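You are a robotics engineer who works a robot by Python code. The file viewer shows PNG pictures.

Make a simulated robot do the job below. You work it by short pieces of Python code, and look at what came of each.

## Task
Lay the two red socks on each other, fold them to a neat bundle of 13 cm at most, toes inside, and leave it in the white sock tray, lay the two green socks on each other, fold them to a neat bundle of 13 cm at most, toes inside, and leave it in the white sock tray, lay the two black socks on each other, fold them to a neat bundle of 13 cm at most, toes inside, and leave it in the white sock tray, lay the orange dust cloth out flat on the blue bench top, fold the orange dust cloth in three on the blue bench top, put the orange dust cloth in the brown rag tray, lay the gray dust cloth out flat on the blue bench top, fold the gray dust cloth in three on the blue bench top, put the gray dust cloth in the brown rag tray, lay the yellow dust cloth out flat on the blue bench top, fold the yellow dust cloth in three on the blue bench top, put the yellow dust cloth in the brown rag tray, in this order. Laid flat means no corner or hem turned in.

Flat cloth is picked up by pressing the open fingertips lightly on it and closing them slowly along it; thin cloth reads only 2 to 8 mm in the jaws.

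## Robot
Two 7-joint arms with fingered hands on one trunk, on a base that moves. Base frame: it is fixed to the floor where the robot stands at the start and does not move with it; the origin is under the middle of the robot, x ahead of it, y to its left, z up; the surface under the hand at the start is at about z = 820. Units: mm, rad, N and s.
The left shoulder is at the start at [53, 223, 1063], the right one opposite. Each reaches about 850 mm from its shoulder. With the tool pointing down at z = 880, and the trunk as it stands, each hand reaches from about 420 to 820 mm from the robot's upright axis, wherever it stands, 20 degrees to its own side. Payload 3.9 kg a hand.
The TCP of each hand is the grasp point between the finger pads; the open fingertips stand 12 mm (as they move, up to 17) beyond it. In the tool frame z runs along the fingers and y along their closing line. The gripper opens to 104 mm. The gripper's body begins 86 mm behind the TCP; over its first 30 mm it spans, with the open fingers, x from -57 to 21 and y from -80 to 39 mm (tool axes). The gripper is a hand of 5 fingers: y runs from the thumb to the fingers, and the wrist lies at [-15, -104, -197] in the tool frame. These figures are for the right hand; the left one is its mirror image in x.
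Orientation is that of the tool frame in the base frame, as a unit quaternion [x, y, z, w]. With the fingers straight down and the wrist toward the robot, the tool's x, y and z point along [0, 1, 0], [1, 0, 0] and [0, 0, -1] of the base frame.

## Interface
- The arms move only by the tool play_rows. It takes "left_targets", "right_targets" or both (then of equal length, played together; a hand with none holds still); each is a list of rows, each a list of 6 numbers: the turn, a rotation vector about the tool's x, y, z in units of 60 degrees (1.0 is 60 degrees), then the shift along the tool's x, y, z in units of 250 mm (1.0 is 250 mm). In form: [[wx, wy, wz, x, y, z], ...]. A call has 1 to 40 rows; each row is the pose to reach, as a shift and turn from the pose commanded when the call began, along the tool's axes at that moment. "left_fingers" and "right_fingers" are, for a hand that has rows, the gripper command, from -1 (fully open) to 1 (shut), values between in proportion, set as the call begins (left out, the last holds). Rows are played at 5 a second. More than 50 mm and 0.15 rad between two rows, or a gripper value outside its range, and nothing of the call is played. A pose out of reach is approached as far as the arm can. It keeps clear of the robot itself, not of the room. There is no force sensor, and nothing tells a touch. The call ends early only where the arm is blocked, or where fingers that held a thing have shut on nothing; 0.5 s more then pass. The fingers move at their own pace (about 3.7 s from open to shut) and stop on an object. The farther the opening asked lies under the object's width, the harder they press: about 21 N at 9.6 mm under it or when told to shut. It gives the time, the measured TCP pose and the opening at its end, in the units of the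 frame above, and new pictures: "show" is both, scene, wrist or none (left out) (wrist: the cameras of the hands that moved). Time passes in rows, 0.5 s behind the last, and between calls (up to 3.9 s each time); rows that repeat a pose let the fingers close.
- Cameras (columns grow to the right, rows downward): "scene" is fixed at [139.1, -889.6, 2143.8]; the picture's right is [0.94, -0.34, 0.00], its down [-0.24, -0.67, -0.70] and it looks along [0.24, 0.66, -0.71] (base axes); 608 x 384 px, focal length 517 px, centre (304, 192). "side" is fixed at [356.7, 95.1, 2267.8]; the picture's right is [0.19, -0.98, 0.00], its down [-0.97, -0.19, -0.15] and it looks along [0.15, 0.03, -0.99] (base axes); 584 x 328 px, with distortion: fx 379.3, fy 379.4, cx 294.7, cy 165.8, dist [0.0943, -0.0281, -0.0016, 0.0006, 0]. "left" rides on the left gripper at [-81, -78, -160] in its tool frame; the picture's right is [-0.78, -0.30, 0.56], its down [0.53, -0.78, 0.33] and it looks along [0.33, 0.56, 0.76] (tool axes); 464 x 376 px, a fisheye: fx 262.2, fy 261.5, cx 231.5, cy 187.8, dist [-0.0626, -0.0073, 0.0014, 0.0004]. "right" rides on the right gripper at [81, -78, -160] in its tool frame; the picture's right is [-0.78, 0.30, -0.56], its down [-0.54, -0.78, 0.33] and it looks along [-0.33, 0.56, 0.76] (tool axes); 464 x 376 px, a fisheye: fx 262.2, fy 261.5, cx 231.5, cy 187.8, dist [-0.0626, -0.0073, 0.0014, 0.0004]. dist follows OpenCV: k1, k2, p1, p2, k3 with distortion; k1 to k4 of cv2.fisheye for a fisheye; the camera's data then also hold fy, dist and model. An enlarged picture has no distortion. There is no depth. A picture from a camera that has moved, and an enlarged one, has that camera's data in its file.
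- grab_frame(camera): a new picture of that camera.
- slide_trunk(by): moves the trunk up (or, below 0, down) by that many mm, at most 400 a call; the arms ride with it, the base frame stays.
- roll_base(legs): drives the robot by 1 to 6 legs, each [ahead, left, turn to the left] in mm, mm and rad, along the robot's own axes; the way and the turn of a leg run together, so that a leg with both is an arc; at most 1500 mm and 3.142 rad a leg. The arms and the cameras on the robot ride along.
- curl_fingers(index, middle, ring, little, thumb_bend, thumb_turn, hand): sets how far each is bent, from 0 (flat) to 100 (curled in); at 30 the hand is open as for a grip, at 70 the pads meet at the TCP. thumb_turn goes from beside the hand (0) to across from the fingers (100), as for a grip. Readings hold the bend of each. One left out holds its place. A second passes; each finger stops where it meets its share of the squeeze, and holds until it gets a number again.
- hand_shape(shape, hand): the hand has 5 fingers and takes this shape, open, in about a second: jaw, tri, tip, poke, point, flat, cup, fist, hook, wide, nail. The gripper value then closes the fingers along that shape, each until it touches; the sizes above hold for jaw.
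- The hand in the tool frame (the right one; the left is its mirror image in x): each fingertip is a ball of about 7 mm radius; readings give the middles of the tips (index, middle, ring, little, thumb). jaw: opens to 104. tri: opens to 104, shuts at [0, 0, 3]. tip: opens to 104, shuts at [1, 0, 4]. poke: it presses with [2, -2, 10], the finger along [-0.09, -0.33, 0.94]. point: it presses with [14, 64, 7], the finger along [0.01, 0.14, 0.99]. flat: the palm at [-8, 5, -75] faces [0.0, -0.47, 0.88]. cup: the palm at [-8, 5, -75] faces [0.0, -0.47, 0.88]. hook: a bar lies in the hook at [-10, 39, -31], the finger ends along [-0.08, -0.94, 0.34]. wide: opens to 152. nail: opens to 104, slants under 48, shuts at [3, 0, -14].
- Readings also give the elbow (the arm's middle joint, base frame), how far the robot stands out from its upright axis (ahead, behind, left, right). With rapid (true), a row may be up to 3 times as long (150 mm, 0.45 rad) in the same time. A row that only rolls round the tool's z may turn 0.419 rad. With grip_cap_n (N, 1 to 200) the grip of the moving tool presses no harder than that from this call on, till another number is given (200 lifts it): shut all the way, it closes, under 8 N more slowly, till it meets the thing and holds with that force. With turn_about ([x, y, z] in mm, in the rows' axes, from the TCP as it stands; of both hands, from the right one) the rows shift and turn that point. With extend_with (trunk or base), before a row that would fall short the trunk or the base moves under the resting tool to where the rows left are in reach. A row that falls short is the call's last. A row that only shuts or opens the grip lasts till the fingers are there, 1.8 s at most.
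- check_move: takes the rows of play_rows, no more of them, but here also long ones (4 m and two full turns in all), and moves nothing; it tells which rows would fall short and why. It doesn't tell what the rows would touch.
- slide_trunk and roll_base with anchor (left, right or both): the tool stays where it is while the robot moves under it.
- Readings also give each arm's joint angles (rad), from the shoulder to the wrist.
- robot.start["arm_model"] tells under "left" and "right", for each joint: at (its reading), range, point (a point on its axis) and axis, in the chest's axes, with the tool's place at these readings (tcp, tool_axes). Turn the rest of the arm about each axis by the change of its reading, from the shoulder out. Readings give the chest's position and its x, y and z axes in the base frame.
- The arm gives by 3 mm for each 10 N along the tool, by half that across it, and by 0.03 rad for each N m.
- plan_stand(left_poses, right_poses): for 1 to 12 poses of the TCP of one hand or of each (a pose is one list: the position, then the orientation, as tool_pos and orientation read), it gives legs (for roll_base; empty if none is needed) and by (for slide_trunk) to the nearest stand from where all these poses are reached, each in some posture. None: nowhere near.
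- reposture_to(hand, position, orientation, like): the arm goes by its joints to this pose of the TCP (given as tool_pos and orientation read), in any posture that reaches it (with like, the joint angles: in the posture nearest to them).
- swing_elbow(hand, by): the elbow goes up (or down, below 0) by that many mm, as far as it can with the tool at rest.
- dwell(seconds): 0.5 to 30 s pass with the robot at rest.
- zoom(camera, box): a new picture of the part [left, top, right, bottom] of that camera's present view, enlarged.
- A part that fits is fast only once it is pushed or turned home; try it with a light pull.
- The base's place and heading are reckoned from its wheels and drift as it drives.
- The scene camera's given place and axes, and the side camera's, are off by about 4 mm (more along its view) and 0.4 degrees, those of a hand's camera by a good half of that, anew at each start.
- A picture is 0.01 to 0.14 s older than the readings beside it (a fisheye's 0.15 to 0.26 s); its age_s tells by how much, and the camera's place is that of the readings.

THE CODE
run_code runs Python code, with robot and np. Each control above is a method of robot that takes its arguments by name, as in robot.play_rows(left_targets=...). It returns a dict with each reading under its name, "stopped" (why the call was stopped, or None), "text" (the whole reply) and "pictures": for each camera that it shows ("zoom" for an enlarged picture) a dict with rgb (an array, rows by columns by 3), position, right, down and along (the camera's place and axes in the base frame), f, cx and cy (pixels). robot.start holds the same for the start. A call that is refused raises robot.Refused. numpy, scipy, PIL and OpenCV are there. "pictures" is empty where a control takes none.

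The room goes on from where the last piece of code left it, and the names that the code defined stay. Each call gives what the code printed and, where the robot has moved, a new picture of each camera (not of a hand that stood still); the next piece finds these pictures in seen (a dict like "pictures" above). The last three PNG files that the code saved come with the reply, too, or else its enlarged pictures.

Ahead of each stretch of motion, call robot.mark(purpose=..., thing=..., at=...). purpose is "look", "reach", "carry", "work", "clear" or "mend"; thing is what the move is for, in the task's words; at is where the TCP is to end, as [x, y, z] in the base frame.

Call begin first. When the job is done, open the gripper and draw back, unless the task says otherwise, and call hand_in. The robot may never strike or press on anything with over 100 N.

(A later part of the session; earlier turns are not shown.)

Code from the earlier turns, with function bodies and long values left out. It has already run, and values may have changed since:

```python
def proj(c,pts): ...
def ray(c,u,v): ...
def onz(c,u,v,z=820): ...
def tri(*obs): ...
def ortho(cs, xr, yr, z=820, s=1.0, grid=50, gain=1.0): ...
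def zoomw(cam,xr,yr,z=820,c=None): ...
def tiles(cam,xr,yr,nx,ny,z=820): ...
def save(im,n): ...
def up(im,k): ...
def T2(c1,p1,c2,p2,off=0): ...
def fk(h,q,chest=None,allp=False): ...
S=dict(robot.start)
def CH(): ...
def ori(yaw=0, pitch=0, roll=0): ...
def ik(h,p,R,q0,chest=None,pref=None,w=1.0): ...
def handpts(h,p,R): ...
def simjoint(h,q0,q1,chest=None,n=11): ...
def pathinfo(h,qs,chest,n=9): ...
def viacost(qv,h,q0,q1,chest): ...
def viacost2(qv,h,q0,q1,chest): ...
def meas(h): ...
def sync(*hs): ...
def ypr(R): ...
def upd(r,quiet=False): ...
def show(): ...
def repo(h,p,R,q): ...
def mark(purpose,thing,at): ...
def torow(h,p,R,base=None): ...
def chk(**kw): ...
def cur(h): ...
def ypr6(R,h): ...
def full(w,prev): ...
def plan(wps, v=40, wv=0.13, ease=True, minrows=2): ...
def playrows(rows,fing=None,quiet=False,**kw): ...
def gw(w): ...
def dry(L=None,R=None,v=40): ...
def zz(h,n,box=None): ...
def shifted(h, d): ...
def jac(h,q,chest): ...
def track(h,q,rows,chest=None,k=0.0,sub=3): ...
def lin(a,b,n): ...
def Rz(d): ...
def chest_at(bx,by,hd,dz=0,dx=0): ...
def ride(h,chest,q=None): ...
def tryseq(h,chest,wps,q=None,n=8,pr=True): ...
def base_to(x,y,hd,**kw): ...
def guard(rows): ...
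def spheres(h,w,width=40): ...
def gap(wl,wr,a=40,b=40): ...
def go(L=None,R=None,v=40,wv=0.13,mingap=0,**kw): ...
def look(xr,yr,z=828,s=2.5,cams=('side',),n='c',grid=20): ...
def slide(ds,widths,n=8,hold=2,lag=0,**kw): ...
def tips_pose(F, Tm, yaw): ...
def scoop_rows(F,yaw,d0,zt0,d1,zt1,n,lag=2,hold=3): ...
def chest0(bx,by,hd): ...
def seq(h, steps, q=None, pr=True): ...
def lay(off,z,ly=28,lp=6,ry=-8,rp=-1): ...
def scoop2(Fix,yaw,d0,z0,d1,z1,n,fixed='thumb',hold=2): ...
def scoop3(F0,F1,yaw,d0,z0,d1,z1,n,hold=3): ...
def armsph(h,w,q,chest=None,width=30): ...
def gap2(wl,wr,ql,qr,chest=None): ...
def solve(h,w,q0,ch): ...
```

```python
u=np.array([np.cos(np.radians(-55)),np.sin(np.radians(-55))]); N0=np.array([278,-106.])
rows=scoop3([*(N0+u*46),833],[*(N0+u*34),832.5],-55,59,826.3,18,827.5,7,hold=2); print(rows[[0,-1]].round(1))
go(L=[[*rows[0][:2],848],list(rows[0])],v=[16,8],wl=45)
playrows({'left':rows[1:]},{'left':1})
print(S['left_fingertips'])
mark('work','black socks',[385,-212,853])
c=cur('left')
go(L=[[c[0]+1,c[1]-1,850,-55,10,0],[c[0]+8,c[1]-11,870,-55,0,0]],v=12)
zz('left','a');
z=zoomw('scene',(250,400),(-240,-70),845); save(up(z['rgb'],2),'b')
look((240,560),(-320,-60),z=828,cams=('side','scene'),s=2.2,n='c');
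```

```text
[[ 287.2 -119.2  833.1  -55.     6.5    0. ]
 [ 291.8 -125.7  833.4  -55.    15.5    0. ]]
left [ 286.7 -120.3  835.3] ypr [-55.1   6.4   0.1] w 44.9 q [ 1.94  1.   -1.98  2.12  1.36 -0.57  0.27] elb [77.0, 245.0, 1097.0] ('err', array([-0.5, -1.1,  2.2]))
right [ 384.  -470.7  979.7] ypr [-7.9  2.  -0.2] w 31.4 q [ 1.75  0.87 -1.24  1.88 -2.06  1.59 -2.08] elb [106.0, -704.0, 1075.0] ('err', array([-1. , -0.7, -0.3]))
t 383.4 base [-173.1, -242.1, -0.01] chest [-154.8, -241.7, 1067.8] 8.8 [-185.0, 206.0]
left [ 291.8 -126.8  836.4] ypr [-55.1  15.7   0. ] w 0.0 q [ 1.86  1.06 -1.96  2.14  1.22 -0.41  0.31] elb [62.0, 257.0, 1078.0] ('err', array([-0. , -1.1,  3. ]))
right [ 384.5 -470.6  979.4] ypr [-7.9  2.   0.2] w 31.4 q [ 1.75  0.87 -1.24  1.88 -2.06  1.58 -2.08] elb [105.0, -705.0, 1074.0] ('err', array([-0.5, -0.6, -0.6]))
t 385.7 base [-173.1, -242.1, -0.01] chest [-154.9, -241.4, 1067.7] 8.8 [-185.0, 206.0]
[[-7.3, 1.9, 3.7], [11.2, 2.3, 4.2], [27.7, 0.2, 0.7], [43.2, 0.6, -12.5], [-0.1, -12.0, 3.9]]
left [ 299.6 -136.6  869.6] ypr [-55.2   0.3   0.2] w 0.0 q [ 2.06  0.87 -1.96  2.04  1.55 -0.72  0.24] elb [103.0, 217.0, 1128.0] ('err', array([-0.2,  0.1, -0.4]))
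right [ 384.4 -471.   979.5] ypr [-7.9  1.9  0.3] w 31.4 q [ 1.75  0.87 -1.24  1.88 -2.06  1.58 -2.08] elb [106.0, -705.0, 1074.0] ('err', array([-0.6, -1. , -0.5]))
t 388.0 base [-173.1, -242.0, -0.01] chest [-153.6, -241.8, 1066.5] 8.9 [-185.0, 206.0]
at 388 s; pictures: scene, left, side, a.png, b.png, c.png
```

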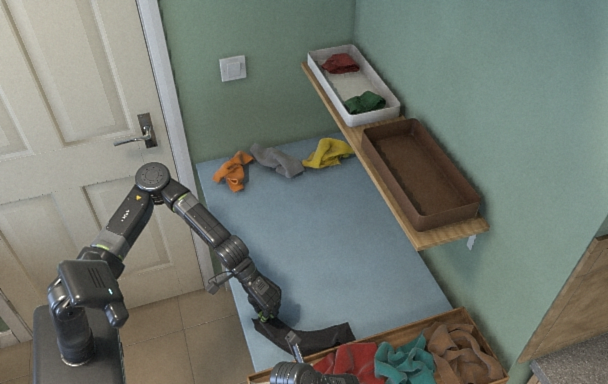

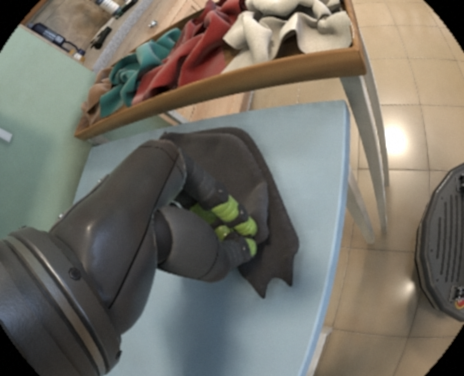

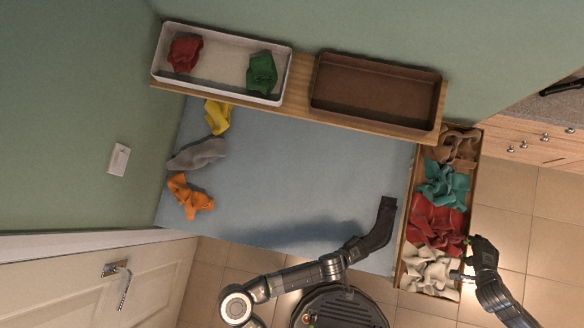

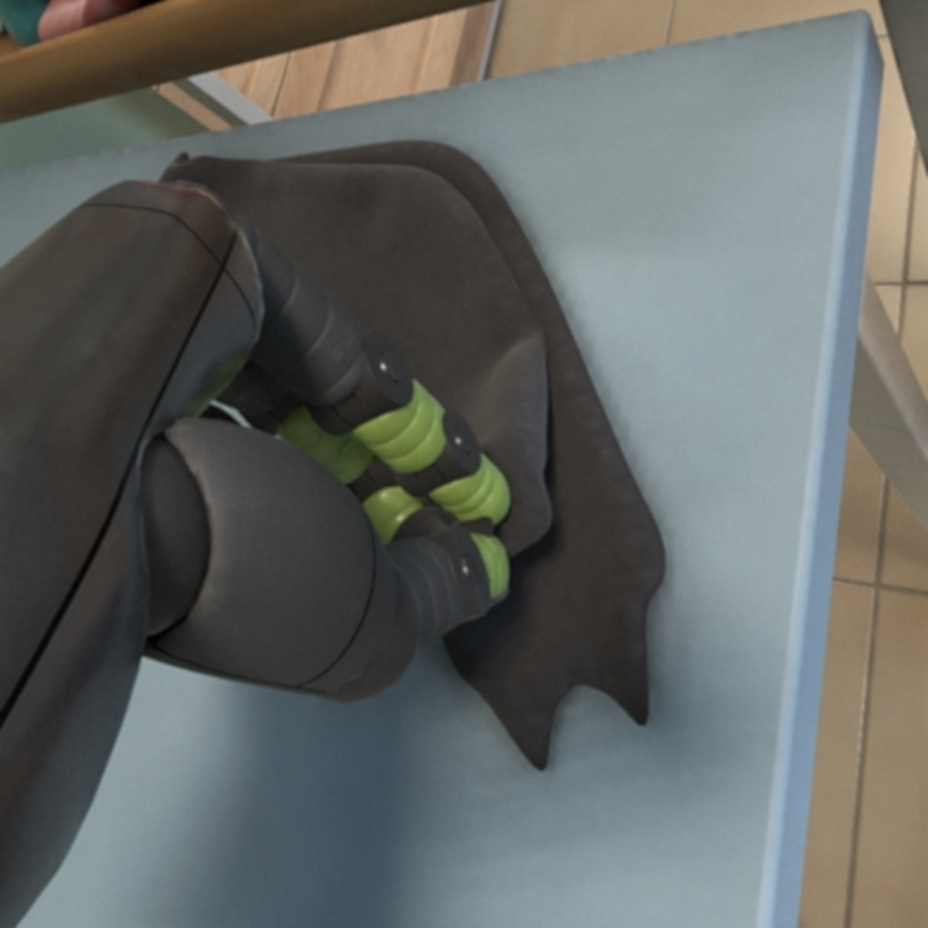

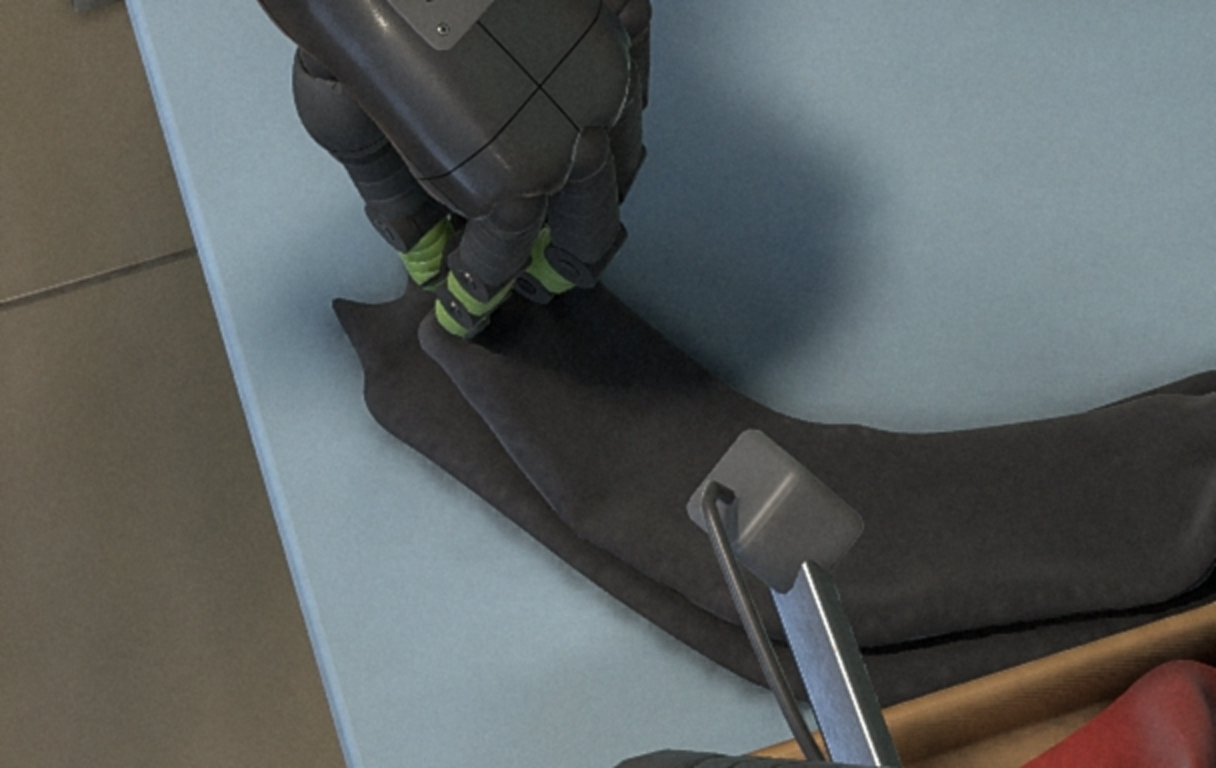

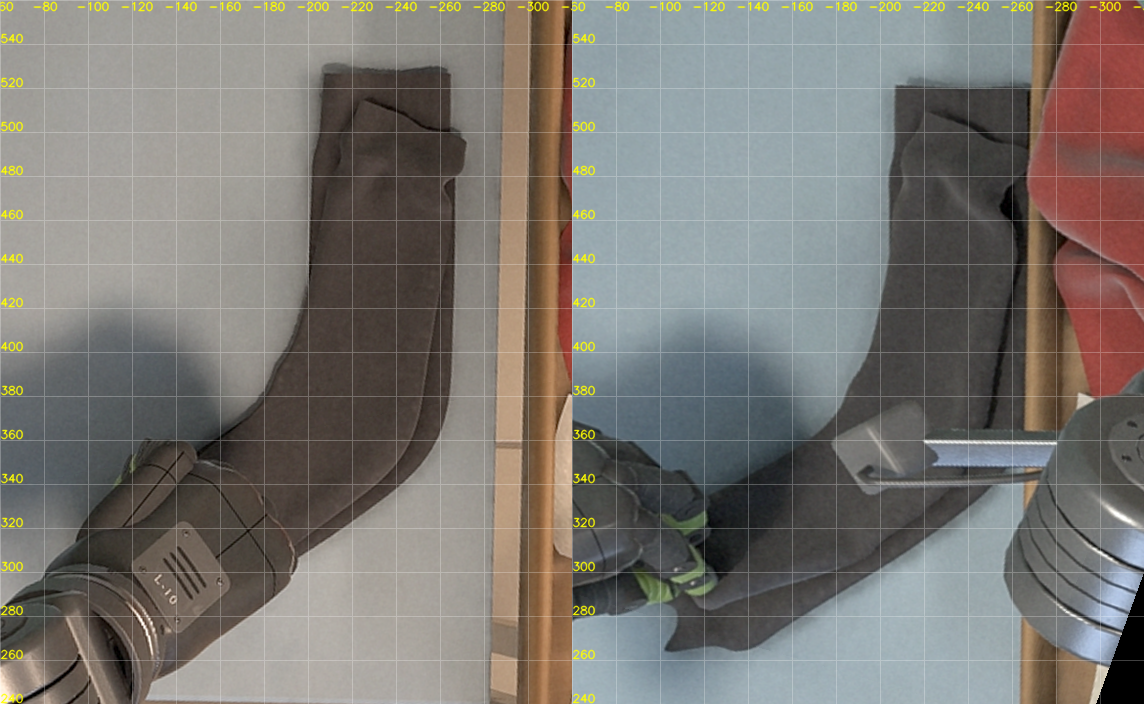

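```python
mark('mend','black socks',[293,-127,834])
N0=np.array([279,-106.])
rows=scoop3([*(N0+u*44),834],[*(N0+u*35),833.5],-55,56,824.7,18,826,7,hold=2); print(rows[[0,-1]].round(1))
go(L=[[296,-131,852,-55,6,0],[296,-130,843,-55,9,0]],v=10,quiet=True)
c=cur('left'); e=rows[0].copy(); e[2]=841
playrows({'left':np.array([c+(e-c)*s for s in np.linspace(0,1,8)[1:]]+[e+[0,0,-4,0,0,0],rows[0],rows[0]])},{'left':gw(43)})
zz('left','a');
```

```text
[[ 287.8 -118.6  832.8  -55.     9.4    0. ]
 [ 293.1 -126.2  833.   -55.    22.6    0. ]]
left [ 287.8 -119.1  837. ] ypr [-55.2   9.4   0.1] w 43.6 q [ 1.94  1.02 -2.    2.13  1.35 -0.51  0.26] elb [70.0, 250.0, 1095.0] ('err', array([-0. , -0.5,  4.2]))
right [ 384.1 -470.7  979.2] ypr [-7.9  2.   0.2] w 31.4 q [ 1.75  0.87 -1.24  1.88 -2.06  1.58 -2.08] elb [105.0, -705.0, 1075.0] ('err', array([-0.9, -0.7, -0.8]))
t 392.0 base [-173.1, -242.0, -0.01] chest [-155.4, -241.6, 1068.0] 8.7 [-185.0, 206.0]
at 392 s; pictures: scene, left, side, a.png
```

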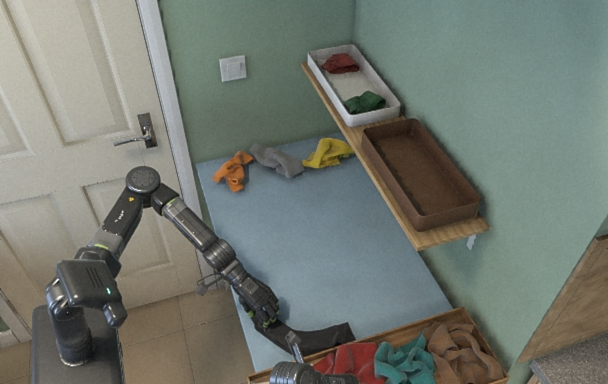

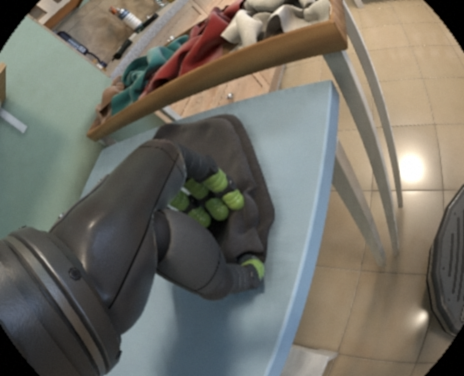

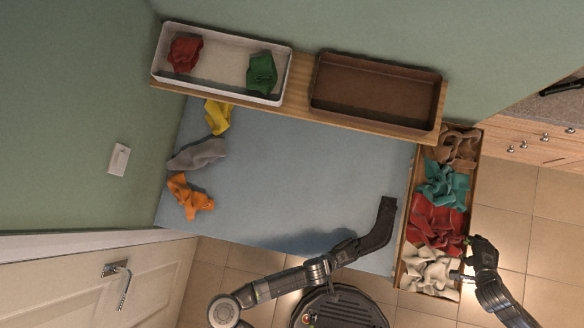

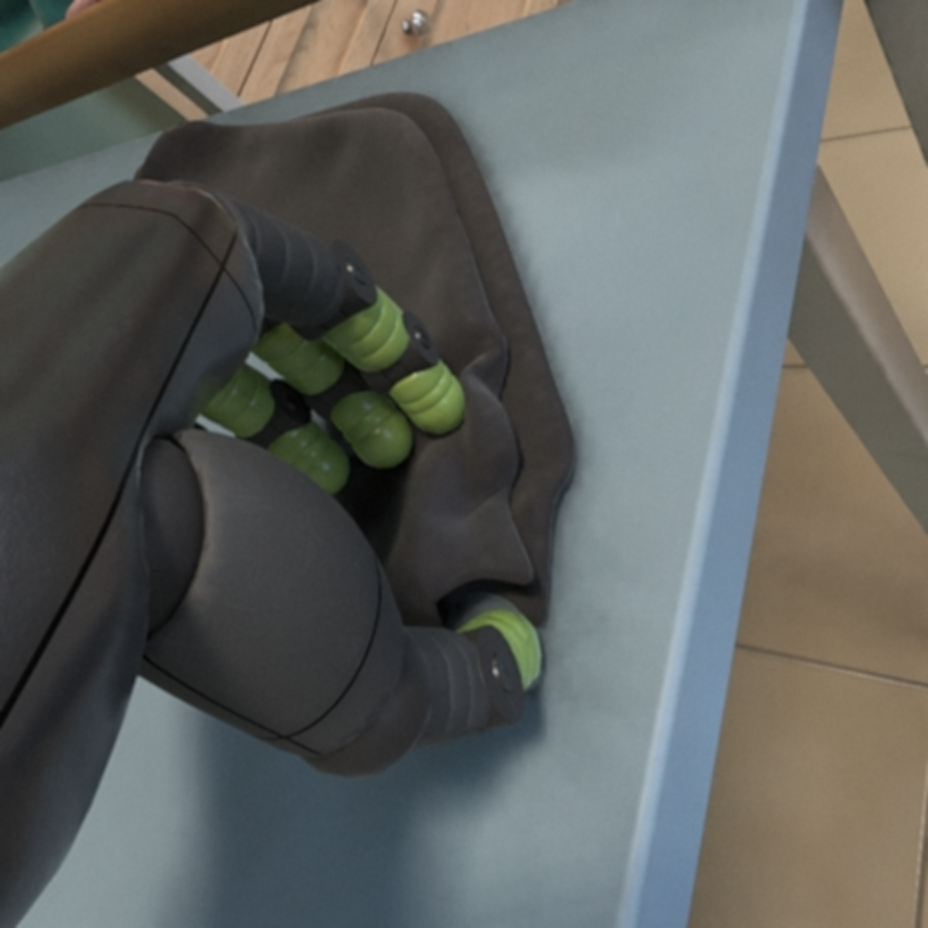

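```python
rows=scoop3([*(N0+u*44),834],[*(N0+u*42),833],-55,56,825.8,17,826.8,7,hold=2)
playrows({'left':rows[1:]},{'left':1})
print(S['left_fingertips'])
zz('left','c');
mark('work','black socks',[385,-212,853])
c=cur('left')
go(L=[[c[0]+1,c[1]-1,848,-55,12,0],[c[0]+7,c[1]-9,866,-55,2,0]],v=12)
zz('left','a');
z=zoomw('scene',(250,400),(-240,-70),845); save(up(z['rgb'],2),'b')
```

```text
left [ 297.1 -132.1  837.3] ypr [-55.2  20.2   0.2] w 0.0 q [ 1.81  1.08 -1.94  2.14  1.13 -0.32  0.36] elb [59.0, 259.0, 1070.0] ('err', array([-0.4,  0.4,  4.1]))
right [ 384.  -470.5  979.9] ypr [-7.9  2.1  0.1] w 31.4 q [ 1.75  0.87 -1.24  1.88 -2.06  1.58 -2.08] elb [105.0, -705.0, 1075.0] ('err', array([-1. , -0.5, -0.1]))
t 394.2 base [-173.1, -242.1, -0.01] chest [-155.6, -241.3, 1067.9] 8.7 [-185.0, 206.0]
[[-7.3, 4.0, 4.4], [10.6, 2.1, 5.2], [27.5, -1.2, 1.0], [43.2, 2.1, -11.2], [-0.1, -11.7, 3.7]]
left [ 304.2 -142.   866.4] ypr [-55.2   2.    0.2] w 0.0 q [ 2.05  0.86 -1.98  2.03  1.53 -0.67  0.26] elb [105.0, 215.0, 1128.0] ('err', array([-0.3, -0.5,  0.4]))
right [ 384.4 -471.   979.7] ypr [-7.9  1.9  0.3] w 31.4 q [ 1.75  0.87 -1.24  1.88 -2.06  1.58 -2.08] elb [105.0, -705.0, 1075.0] ('err', array([-0.6, -1. , -0.3]))
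t 395.9 base [-173.1, -242.1, -0.01] chest [-153.8, -241.9, 1067.2] 8.9 [-185.0, 206.0]
at 396 s; pictures: scene, left, side, c.png, a.png, b.png
```

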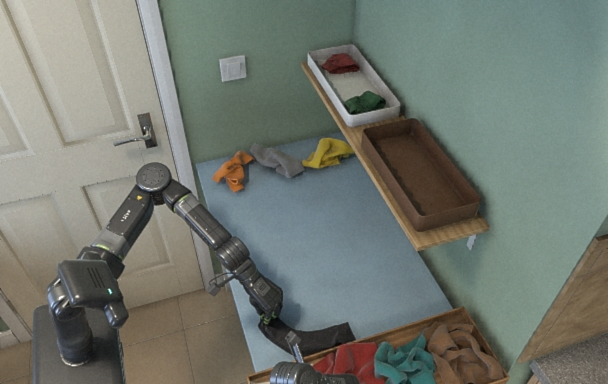

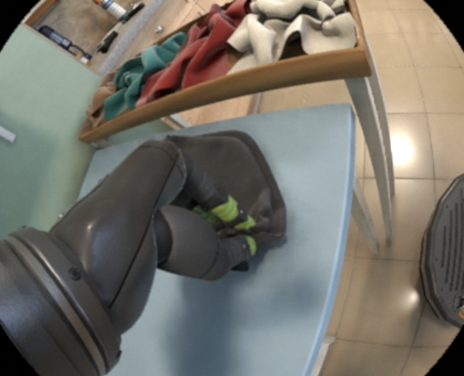

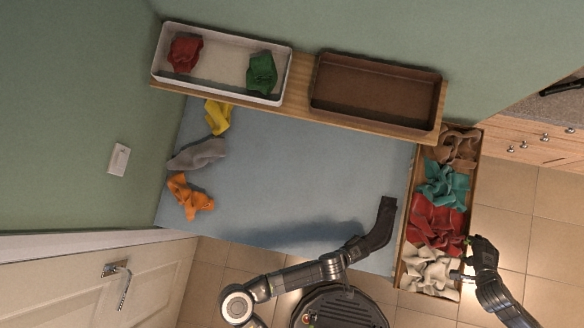

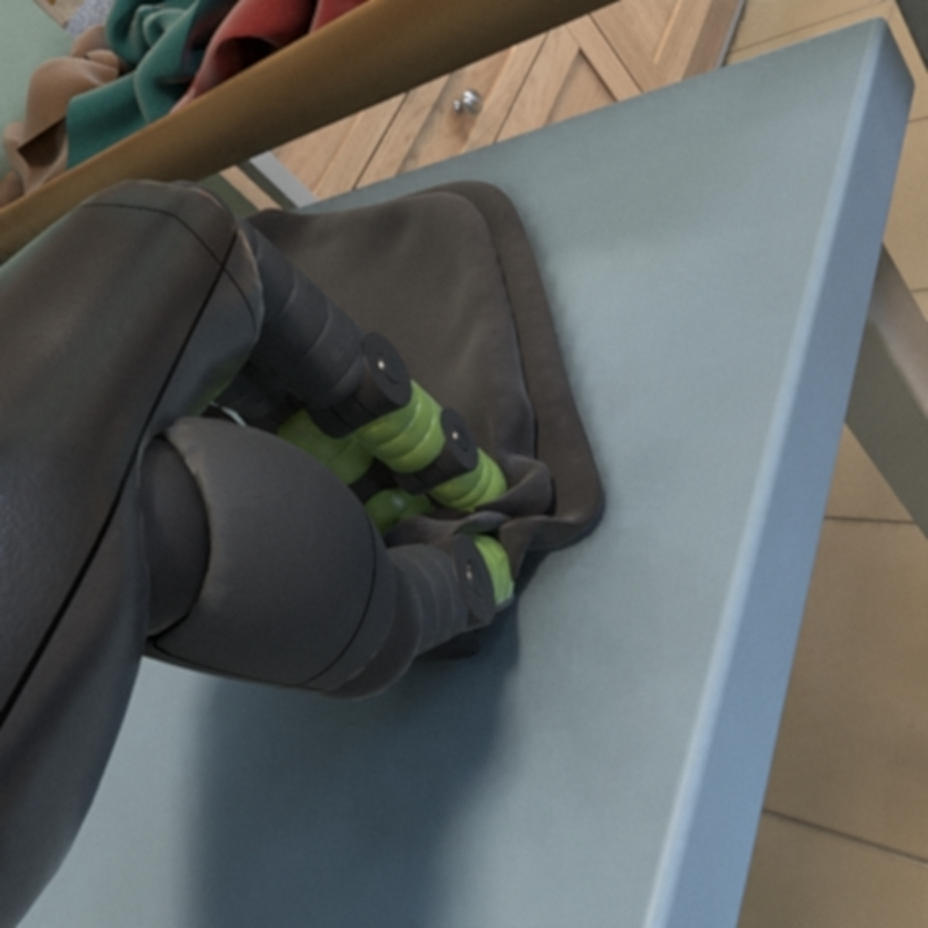

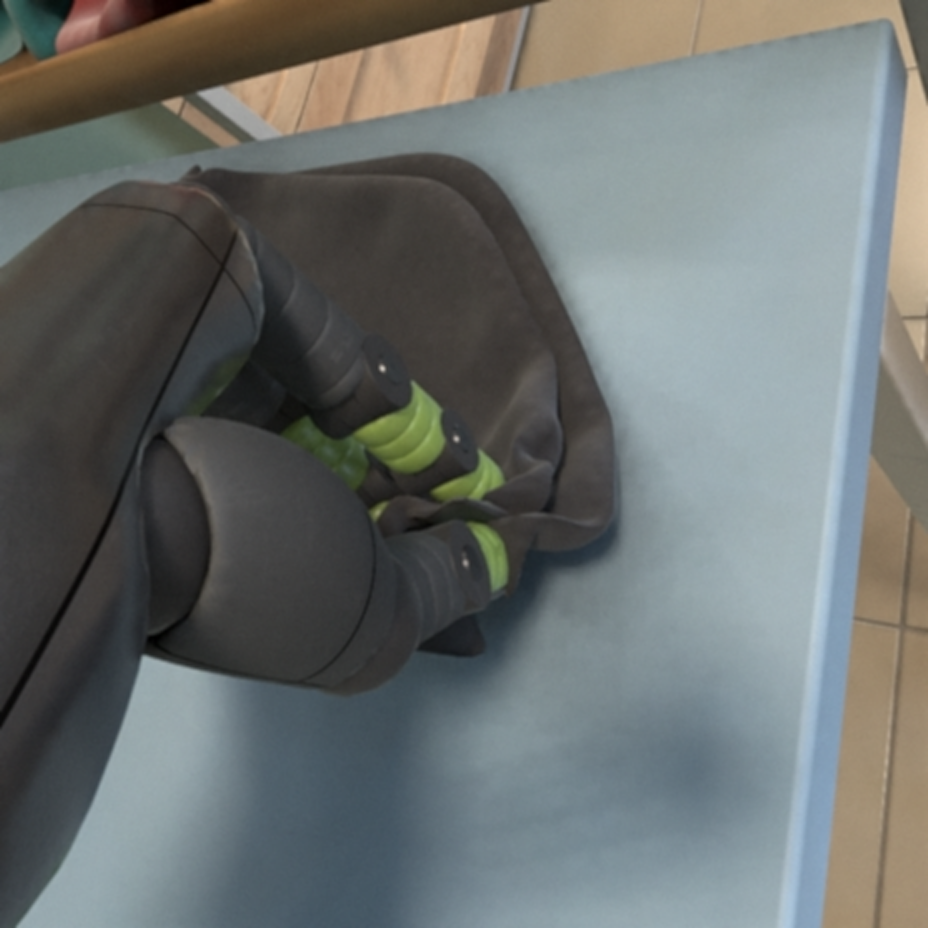

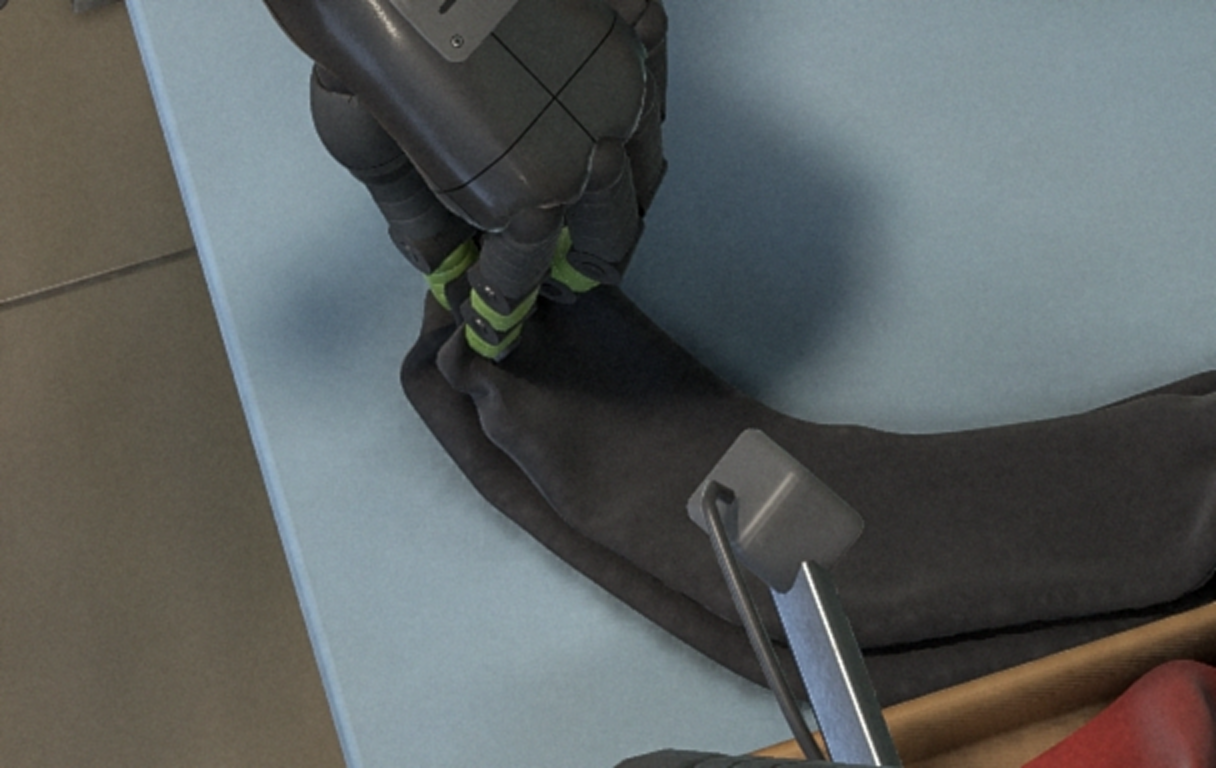

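```python
go(L=[[322,-166,881,-52,-8,0],[345,-192,884,-45,-19,0],[368,-210,870,-38,-29,0],[380,-217,853,-34,-35,0]],v=13)
look((280,540),(-300,-120),z=835,cams=('left','scene'),s=2.6,n='c');
c=cur('left')
playrows({'left':np.array([c+np.array([3,-2,2,0,0,0])*s for s in (.25,.5,.75,1)])},{'left':gw(18)},quiet=True)
mark('reach','black socks',[505,-238,833])
go(L=[[402,-228,879,-30,-33,0],[455,-235,892,-15,-18,0],[503,-238,868,0,-5,0]],v=[16,30,30])
zz('left','a');
look((280,560),(-300,-120),z=828,cams=('side','left','scene'),s=2.4,n='b');
```

```text
left [ 380.1 -218.   852.8] ypr [-34.2 -34.9   0.2] w 0.0 q [ 1.96  0.12 -1.97  1.08  1.95 -1.32  0.29] elb [205.0, -2.0, 1132.0] ('err', array([ 0.1, -1. , -0.2]))
right [ 384.5 -471.7  979.3] ypr [-7.9  1.9  0.3] w 31.4 q [ 1.75  0.87 -1.24  1.88 -2.06  1.58 -2.08] elb [105.0, -705.0, 1076.0] ('err', array([-0.5, -1.7, -0.7]))
t 399.0 base [-173.1, -242.0, -0.01] chest [-153.7, -243.0, 1068.7] 8.8 [-185.0, 206.0]
left [ 503.2 -238.6  868.5] ypr [-0.  -4.9 -0. ] w 18.8 q [ 2.    0.08 -2.08  1.04  1.57 -0.98  1.05] elb [203.0, -14.0, 1143.0] ('err', array([ 0.2, -0.6,  0.5]))
right [ 384.5 -471.8  979.5] ypr [-7.9  1.9  0.3] w 31.4 q [ 1.75  0.87 -1.24  1.89 -2.06  1.58 -2.08] elb [105.0, -705.0, 1075.0] ('err', array([-0.5, -1.8, -0.5]))
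t 402.6 base [-173.1, -242.1, -0.01] chest [-153.0, -243.1, 1067.3] 8.9 [-185.0, 206.0]
at 403 s; pictures: scene, left, side, c.png, a.png, b.png
```

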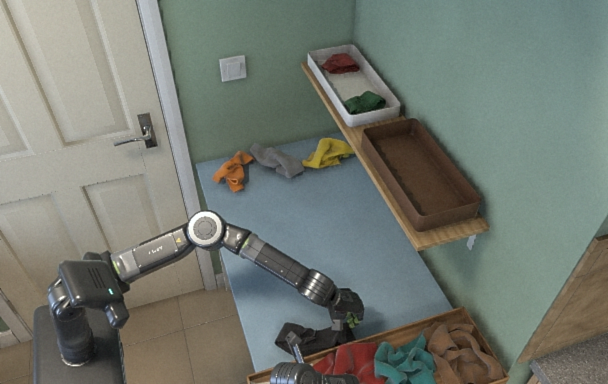

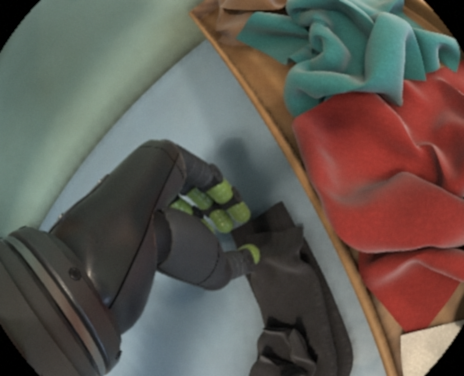

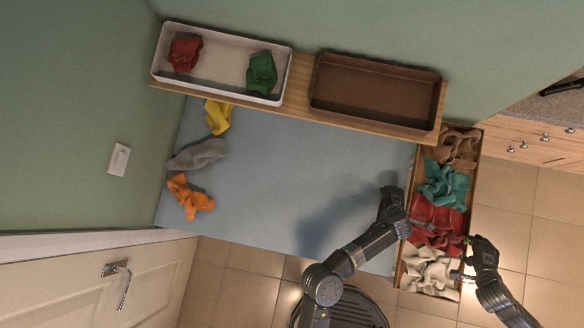

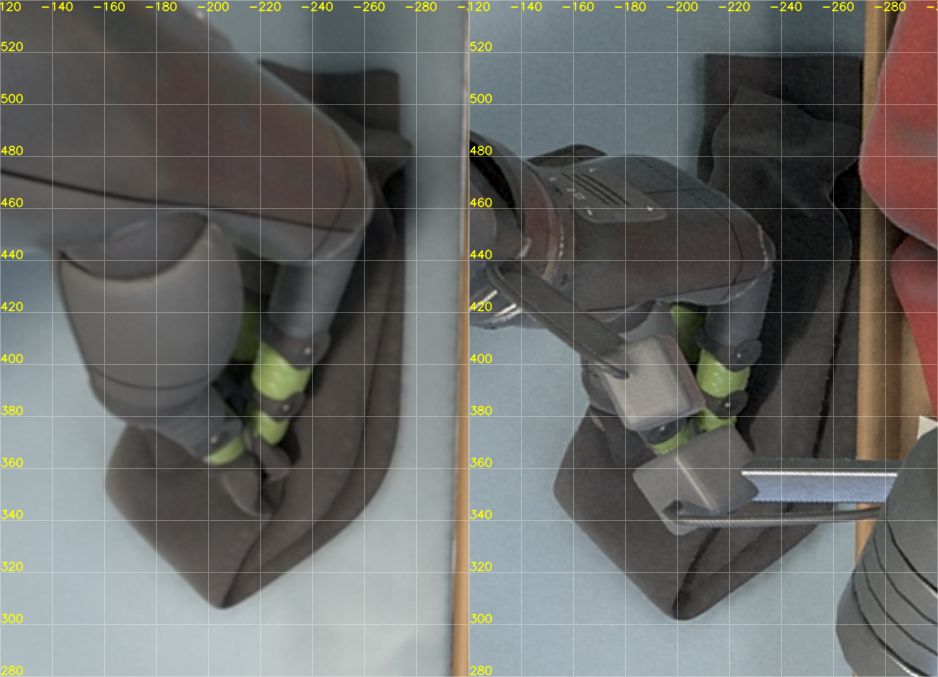

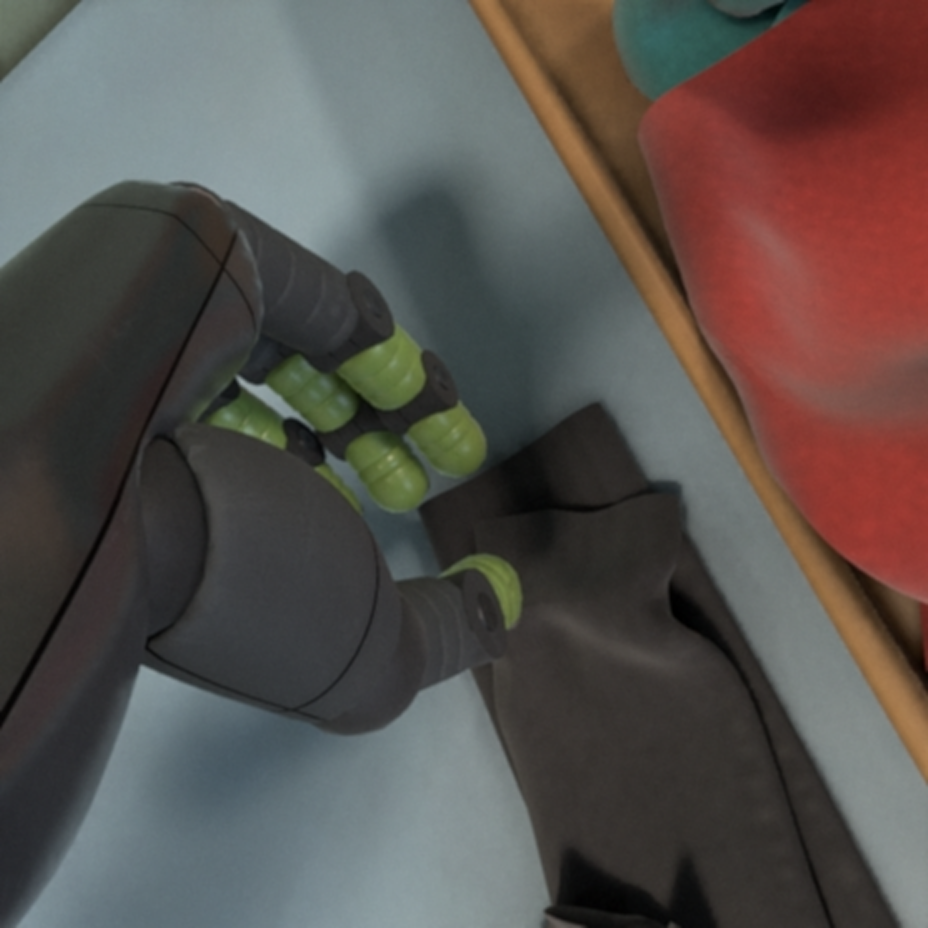

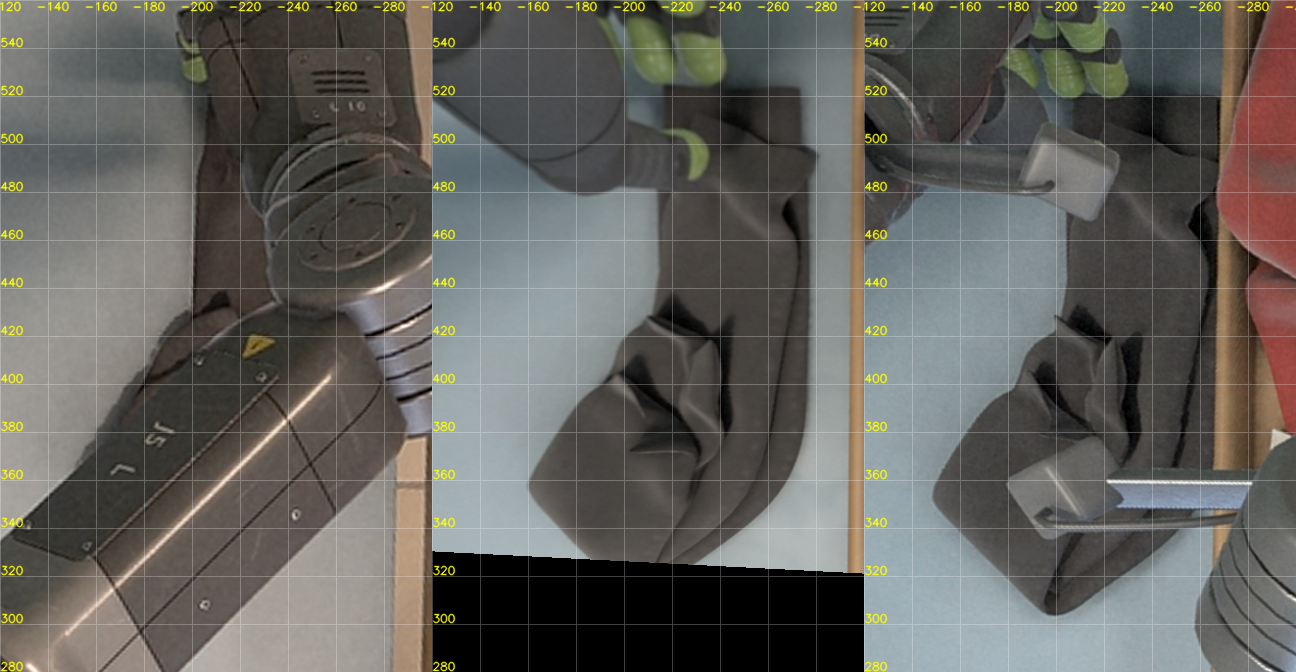

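```python
rows=scoop2([475,-244,831.8],0,58,827,18,828,6)
go(L=[[504,-244,850,0,-5,0],list(rows[0])],v=[10,7],wl=44)
playrows({'left':rows[1:]},{'left':1})
print(S['left_fingertips'])
zz('left','a');
mark('work','black socks',[357,-202,861])
go(L=[[477,-243,858,-1,-6,0],[450,-241,888,-6,4,0],[416,-234,902,-16,15,0],[386,-220,893,-26,25,0]],v=12)
zz('left','b');
look((280,480),(-300,-120),z=838,cams=('side','left','scene'),s=2.6,n='c');
```

```text
left [ 504.3 -244.5  834.4] ypr [-0.1 -4.9 -0. ] w 42.9 q [ 1.91  0.06 -2.04  1.02  1.47 -0.97  1.08] elb [209.0, -18.0, 1116.0] ('err', array([ 0. , -0.5,  1.5]))
right [ 384.3 -471.8  979.5] ypr [-7.9  1.9  0.3] w 31.4 q [ 1.75  0.87 -1.24  1.89 -2.06  1.58 -2.08] elb [105.0, -705.0, 1075.0] ('err', array([-0.7, -1.8, -0.5]))
t 404.1 base [-173.1, -242.1, -0.01] chest [-153.4, -243.1, 1067.7] 8.9 [-185.0, 206.0]
left [ 484.8 -244.5  834.4] ypr [  0.  -11.9  -0.1] w 0.0 q [ 1.9   0.06 -1.98  0.98  1.58 -1.07  0.98] elb [209.0, -19.0, 1111.0] ('err', array([ 0.1, -0.5,  1.1]))
right [ 384.3 -471.8  979.5] ypr [-7.9  1.9  0.3] w 31.4 q [ 1.75  0.87 -1.24  1.89 -2.06  1.58 -2.08] elb [105.0, -705.0, 1075.0] ('err', array([-0.7, -1.8, -0.5]))
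t 406.1 base [-173.1, -242.1, -0.01] chest [-153.4, -243.1, 1067.7] 8.9 [-185.0, 206.0]
[[-7.7, 5.1, 5.1], [11.0, 5.4, 5.1], [28.1, 0.4, 0.0], [43.5, 1.8, -12.5], [0.5, -10.9, 4.8]]
left [ 385.6 -220.1  892.8] ypr [-26.1  24.8   0. ] w 0.0 q [ 2.04  0.58 -2.05  2.04  0.44 -0.84  1.66] elb [158.0, 145.0, 1140.0] ('err', array([-0.4, -0.1, -0.2]))
right [ 384.5 -471.5  979.2] ypr [-7.9  1.9  0.3] w 31.4 q [ 1.75  0.87 -1.24  1.88 -2.06  1.58 -2.08] elb [105.0, -705.0, 1074.0] ('err', array([-0.5, -1.5, -0.8]))
t 409.8 base [-173.1, -242.1, -0.01] chest [-153.6, -242.3, 1067.1] 8.9 [-185.0, 206.0]
at 411 s; pictures: scene, left, side, a.png, b.png, c.png
```

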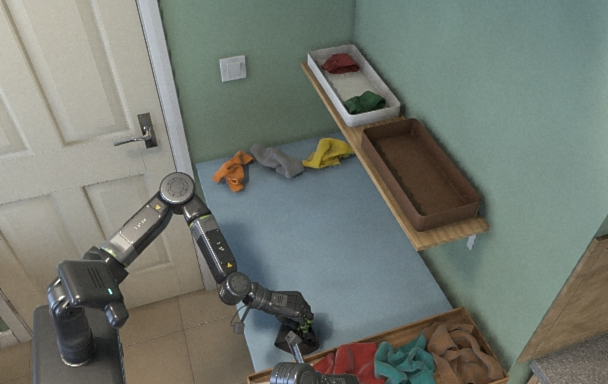

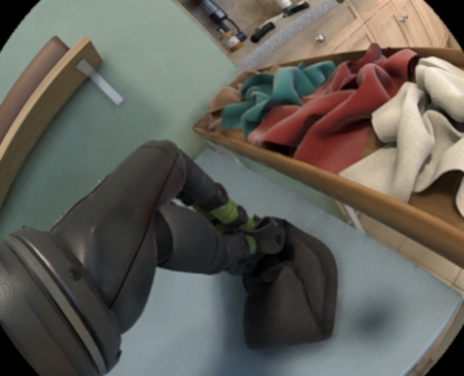

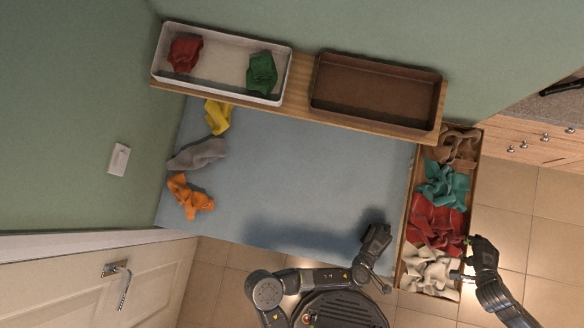

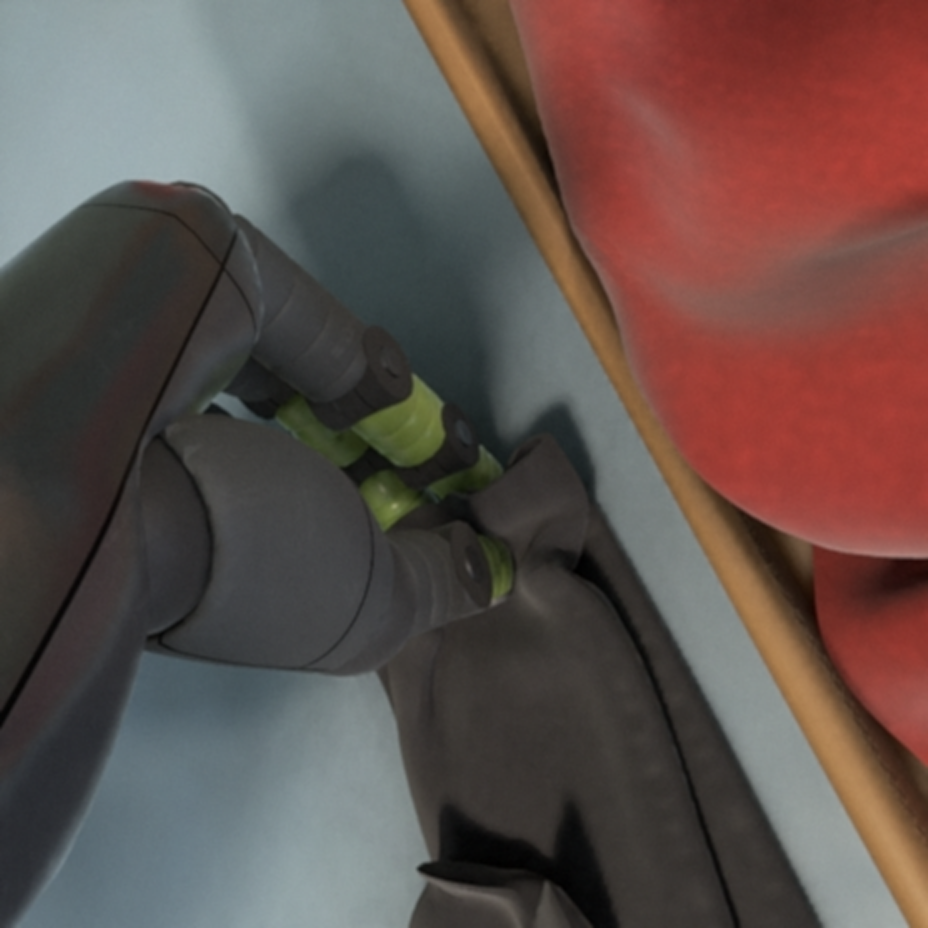

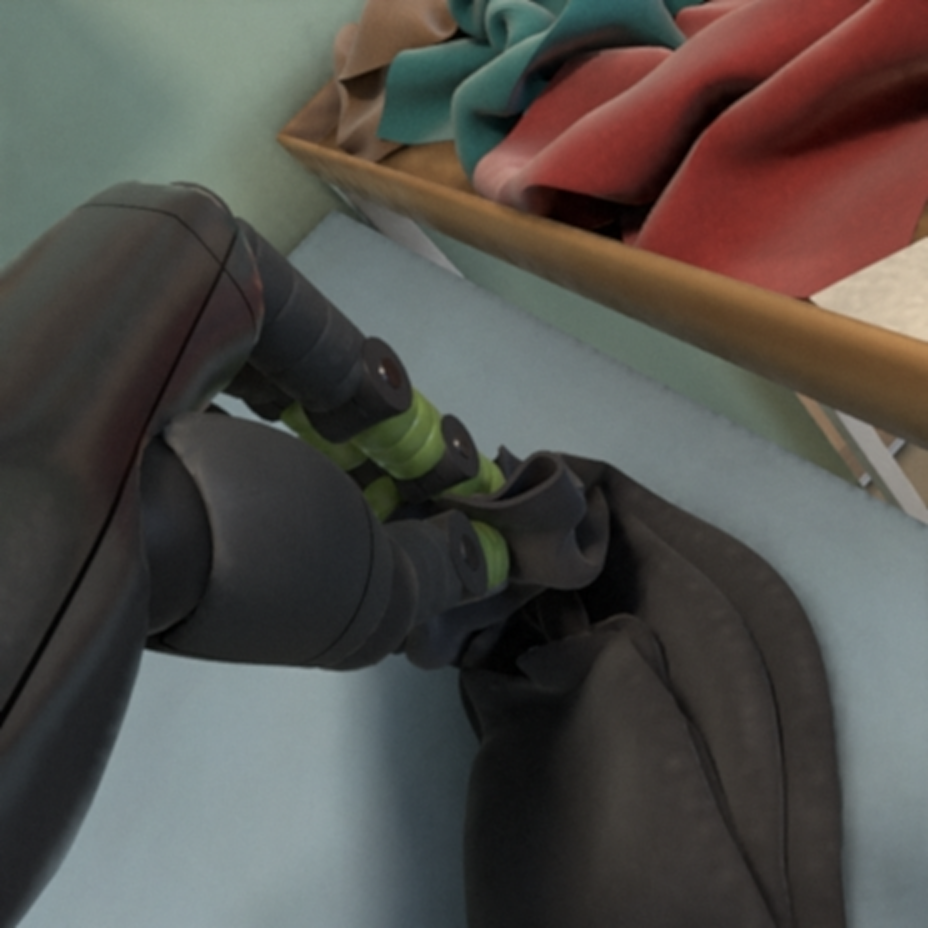

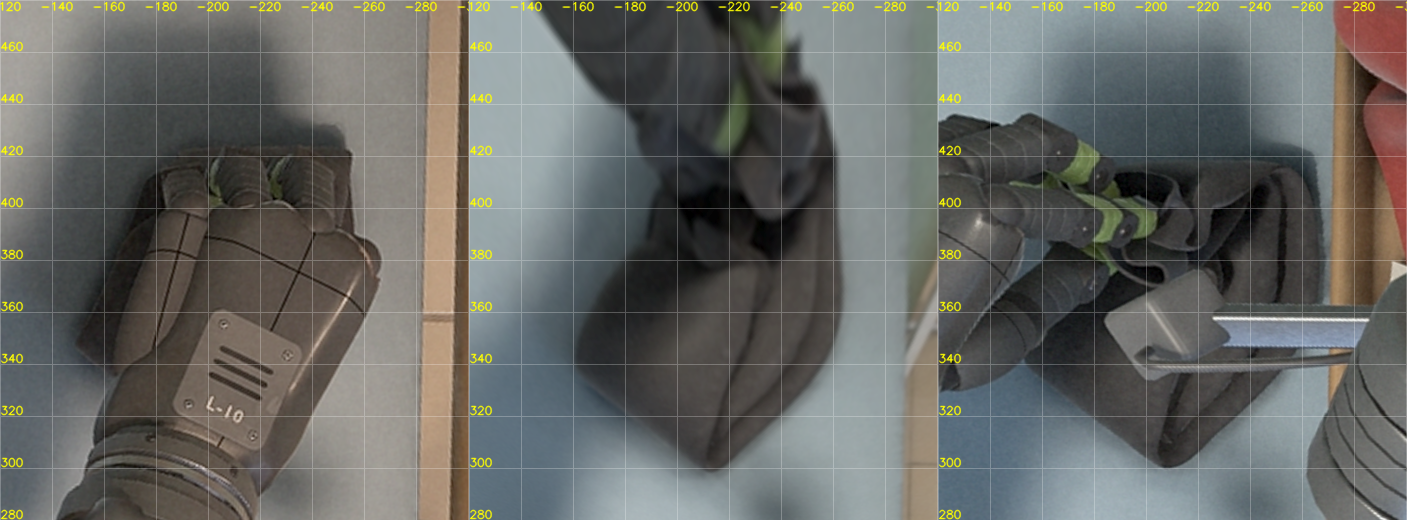

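```python
go(L=[[367,-208,879,-32,31,0],[353,-199,861,-35,35,0]],v=10,quiet=True)
c=cur('left'); u3=np.array([np.cos(np.radians(-35)),np.sin(np.radians(-35)),0])
playrows({'left':np.array([c+np.r_[-u3*12+[0,0,5],0,0,0]*s for s in (.15,.4,.7,1,1)])},{'left':gw(24)},quiet=True)
go(L=[[328,-182,882,-37,29,0],[322,-178,898,-39,20,0]],v=[10,16])
za=zz('left','a');
z=zoomw('scene',(280,440),(-290,-130),845); save(up(z['rgb'],2),'b')
look((280,480),(-300,-120),z=840,cams=('side','left','scene'),s=2.6,n='c');
```

```text
left [ 321.5 -179.   898.2] ypr [-39.  20.   0.] w 23.8 q [ 2.25  0.77 -2.24  2.21  0.54 -0.55  1.48] elb [106.0, 196.0, 1175.0] ('err', array([-0.5, -1. ,  0.2]))
right [ 384.5 -471.1  979.3] ypr [-7.9  1.9  0.3] w 31.4 q [ 1.75  0.87 -1.24  1.88 -2.06  1.58 -2.08] elb [105.0, -705.0, 1075.0] ('err', array([-0.5, -1.1, -0.7]))
t 421.3 base [-173.1, -242.1, -0.01] chest [-154.0, -242.0, 1067.3] 8.9 [-185.0, 206.0]
at 421 s; pictures: scene, left, side, a.png, b.png, c.png
```

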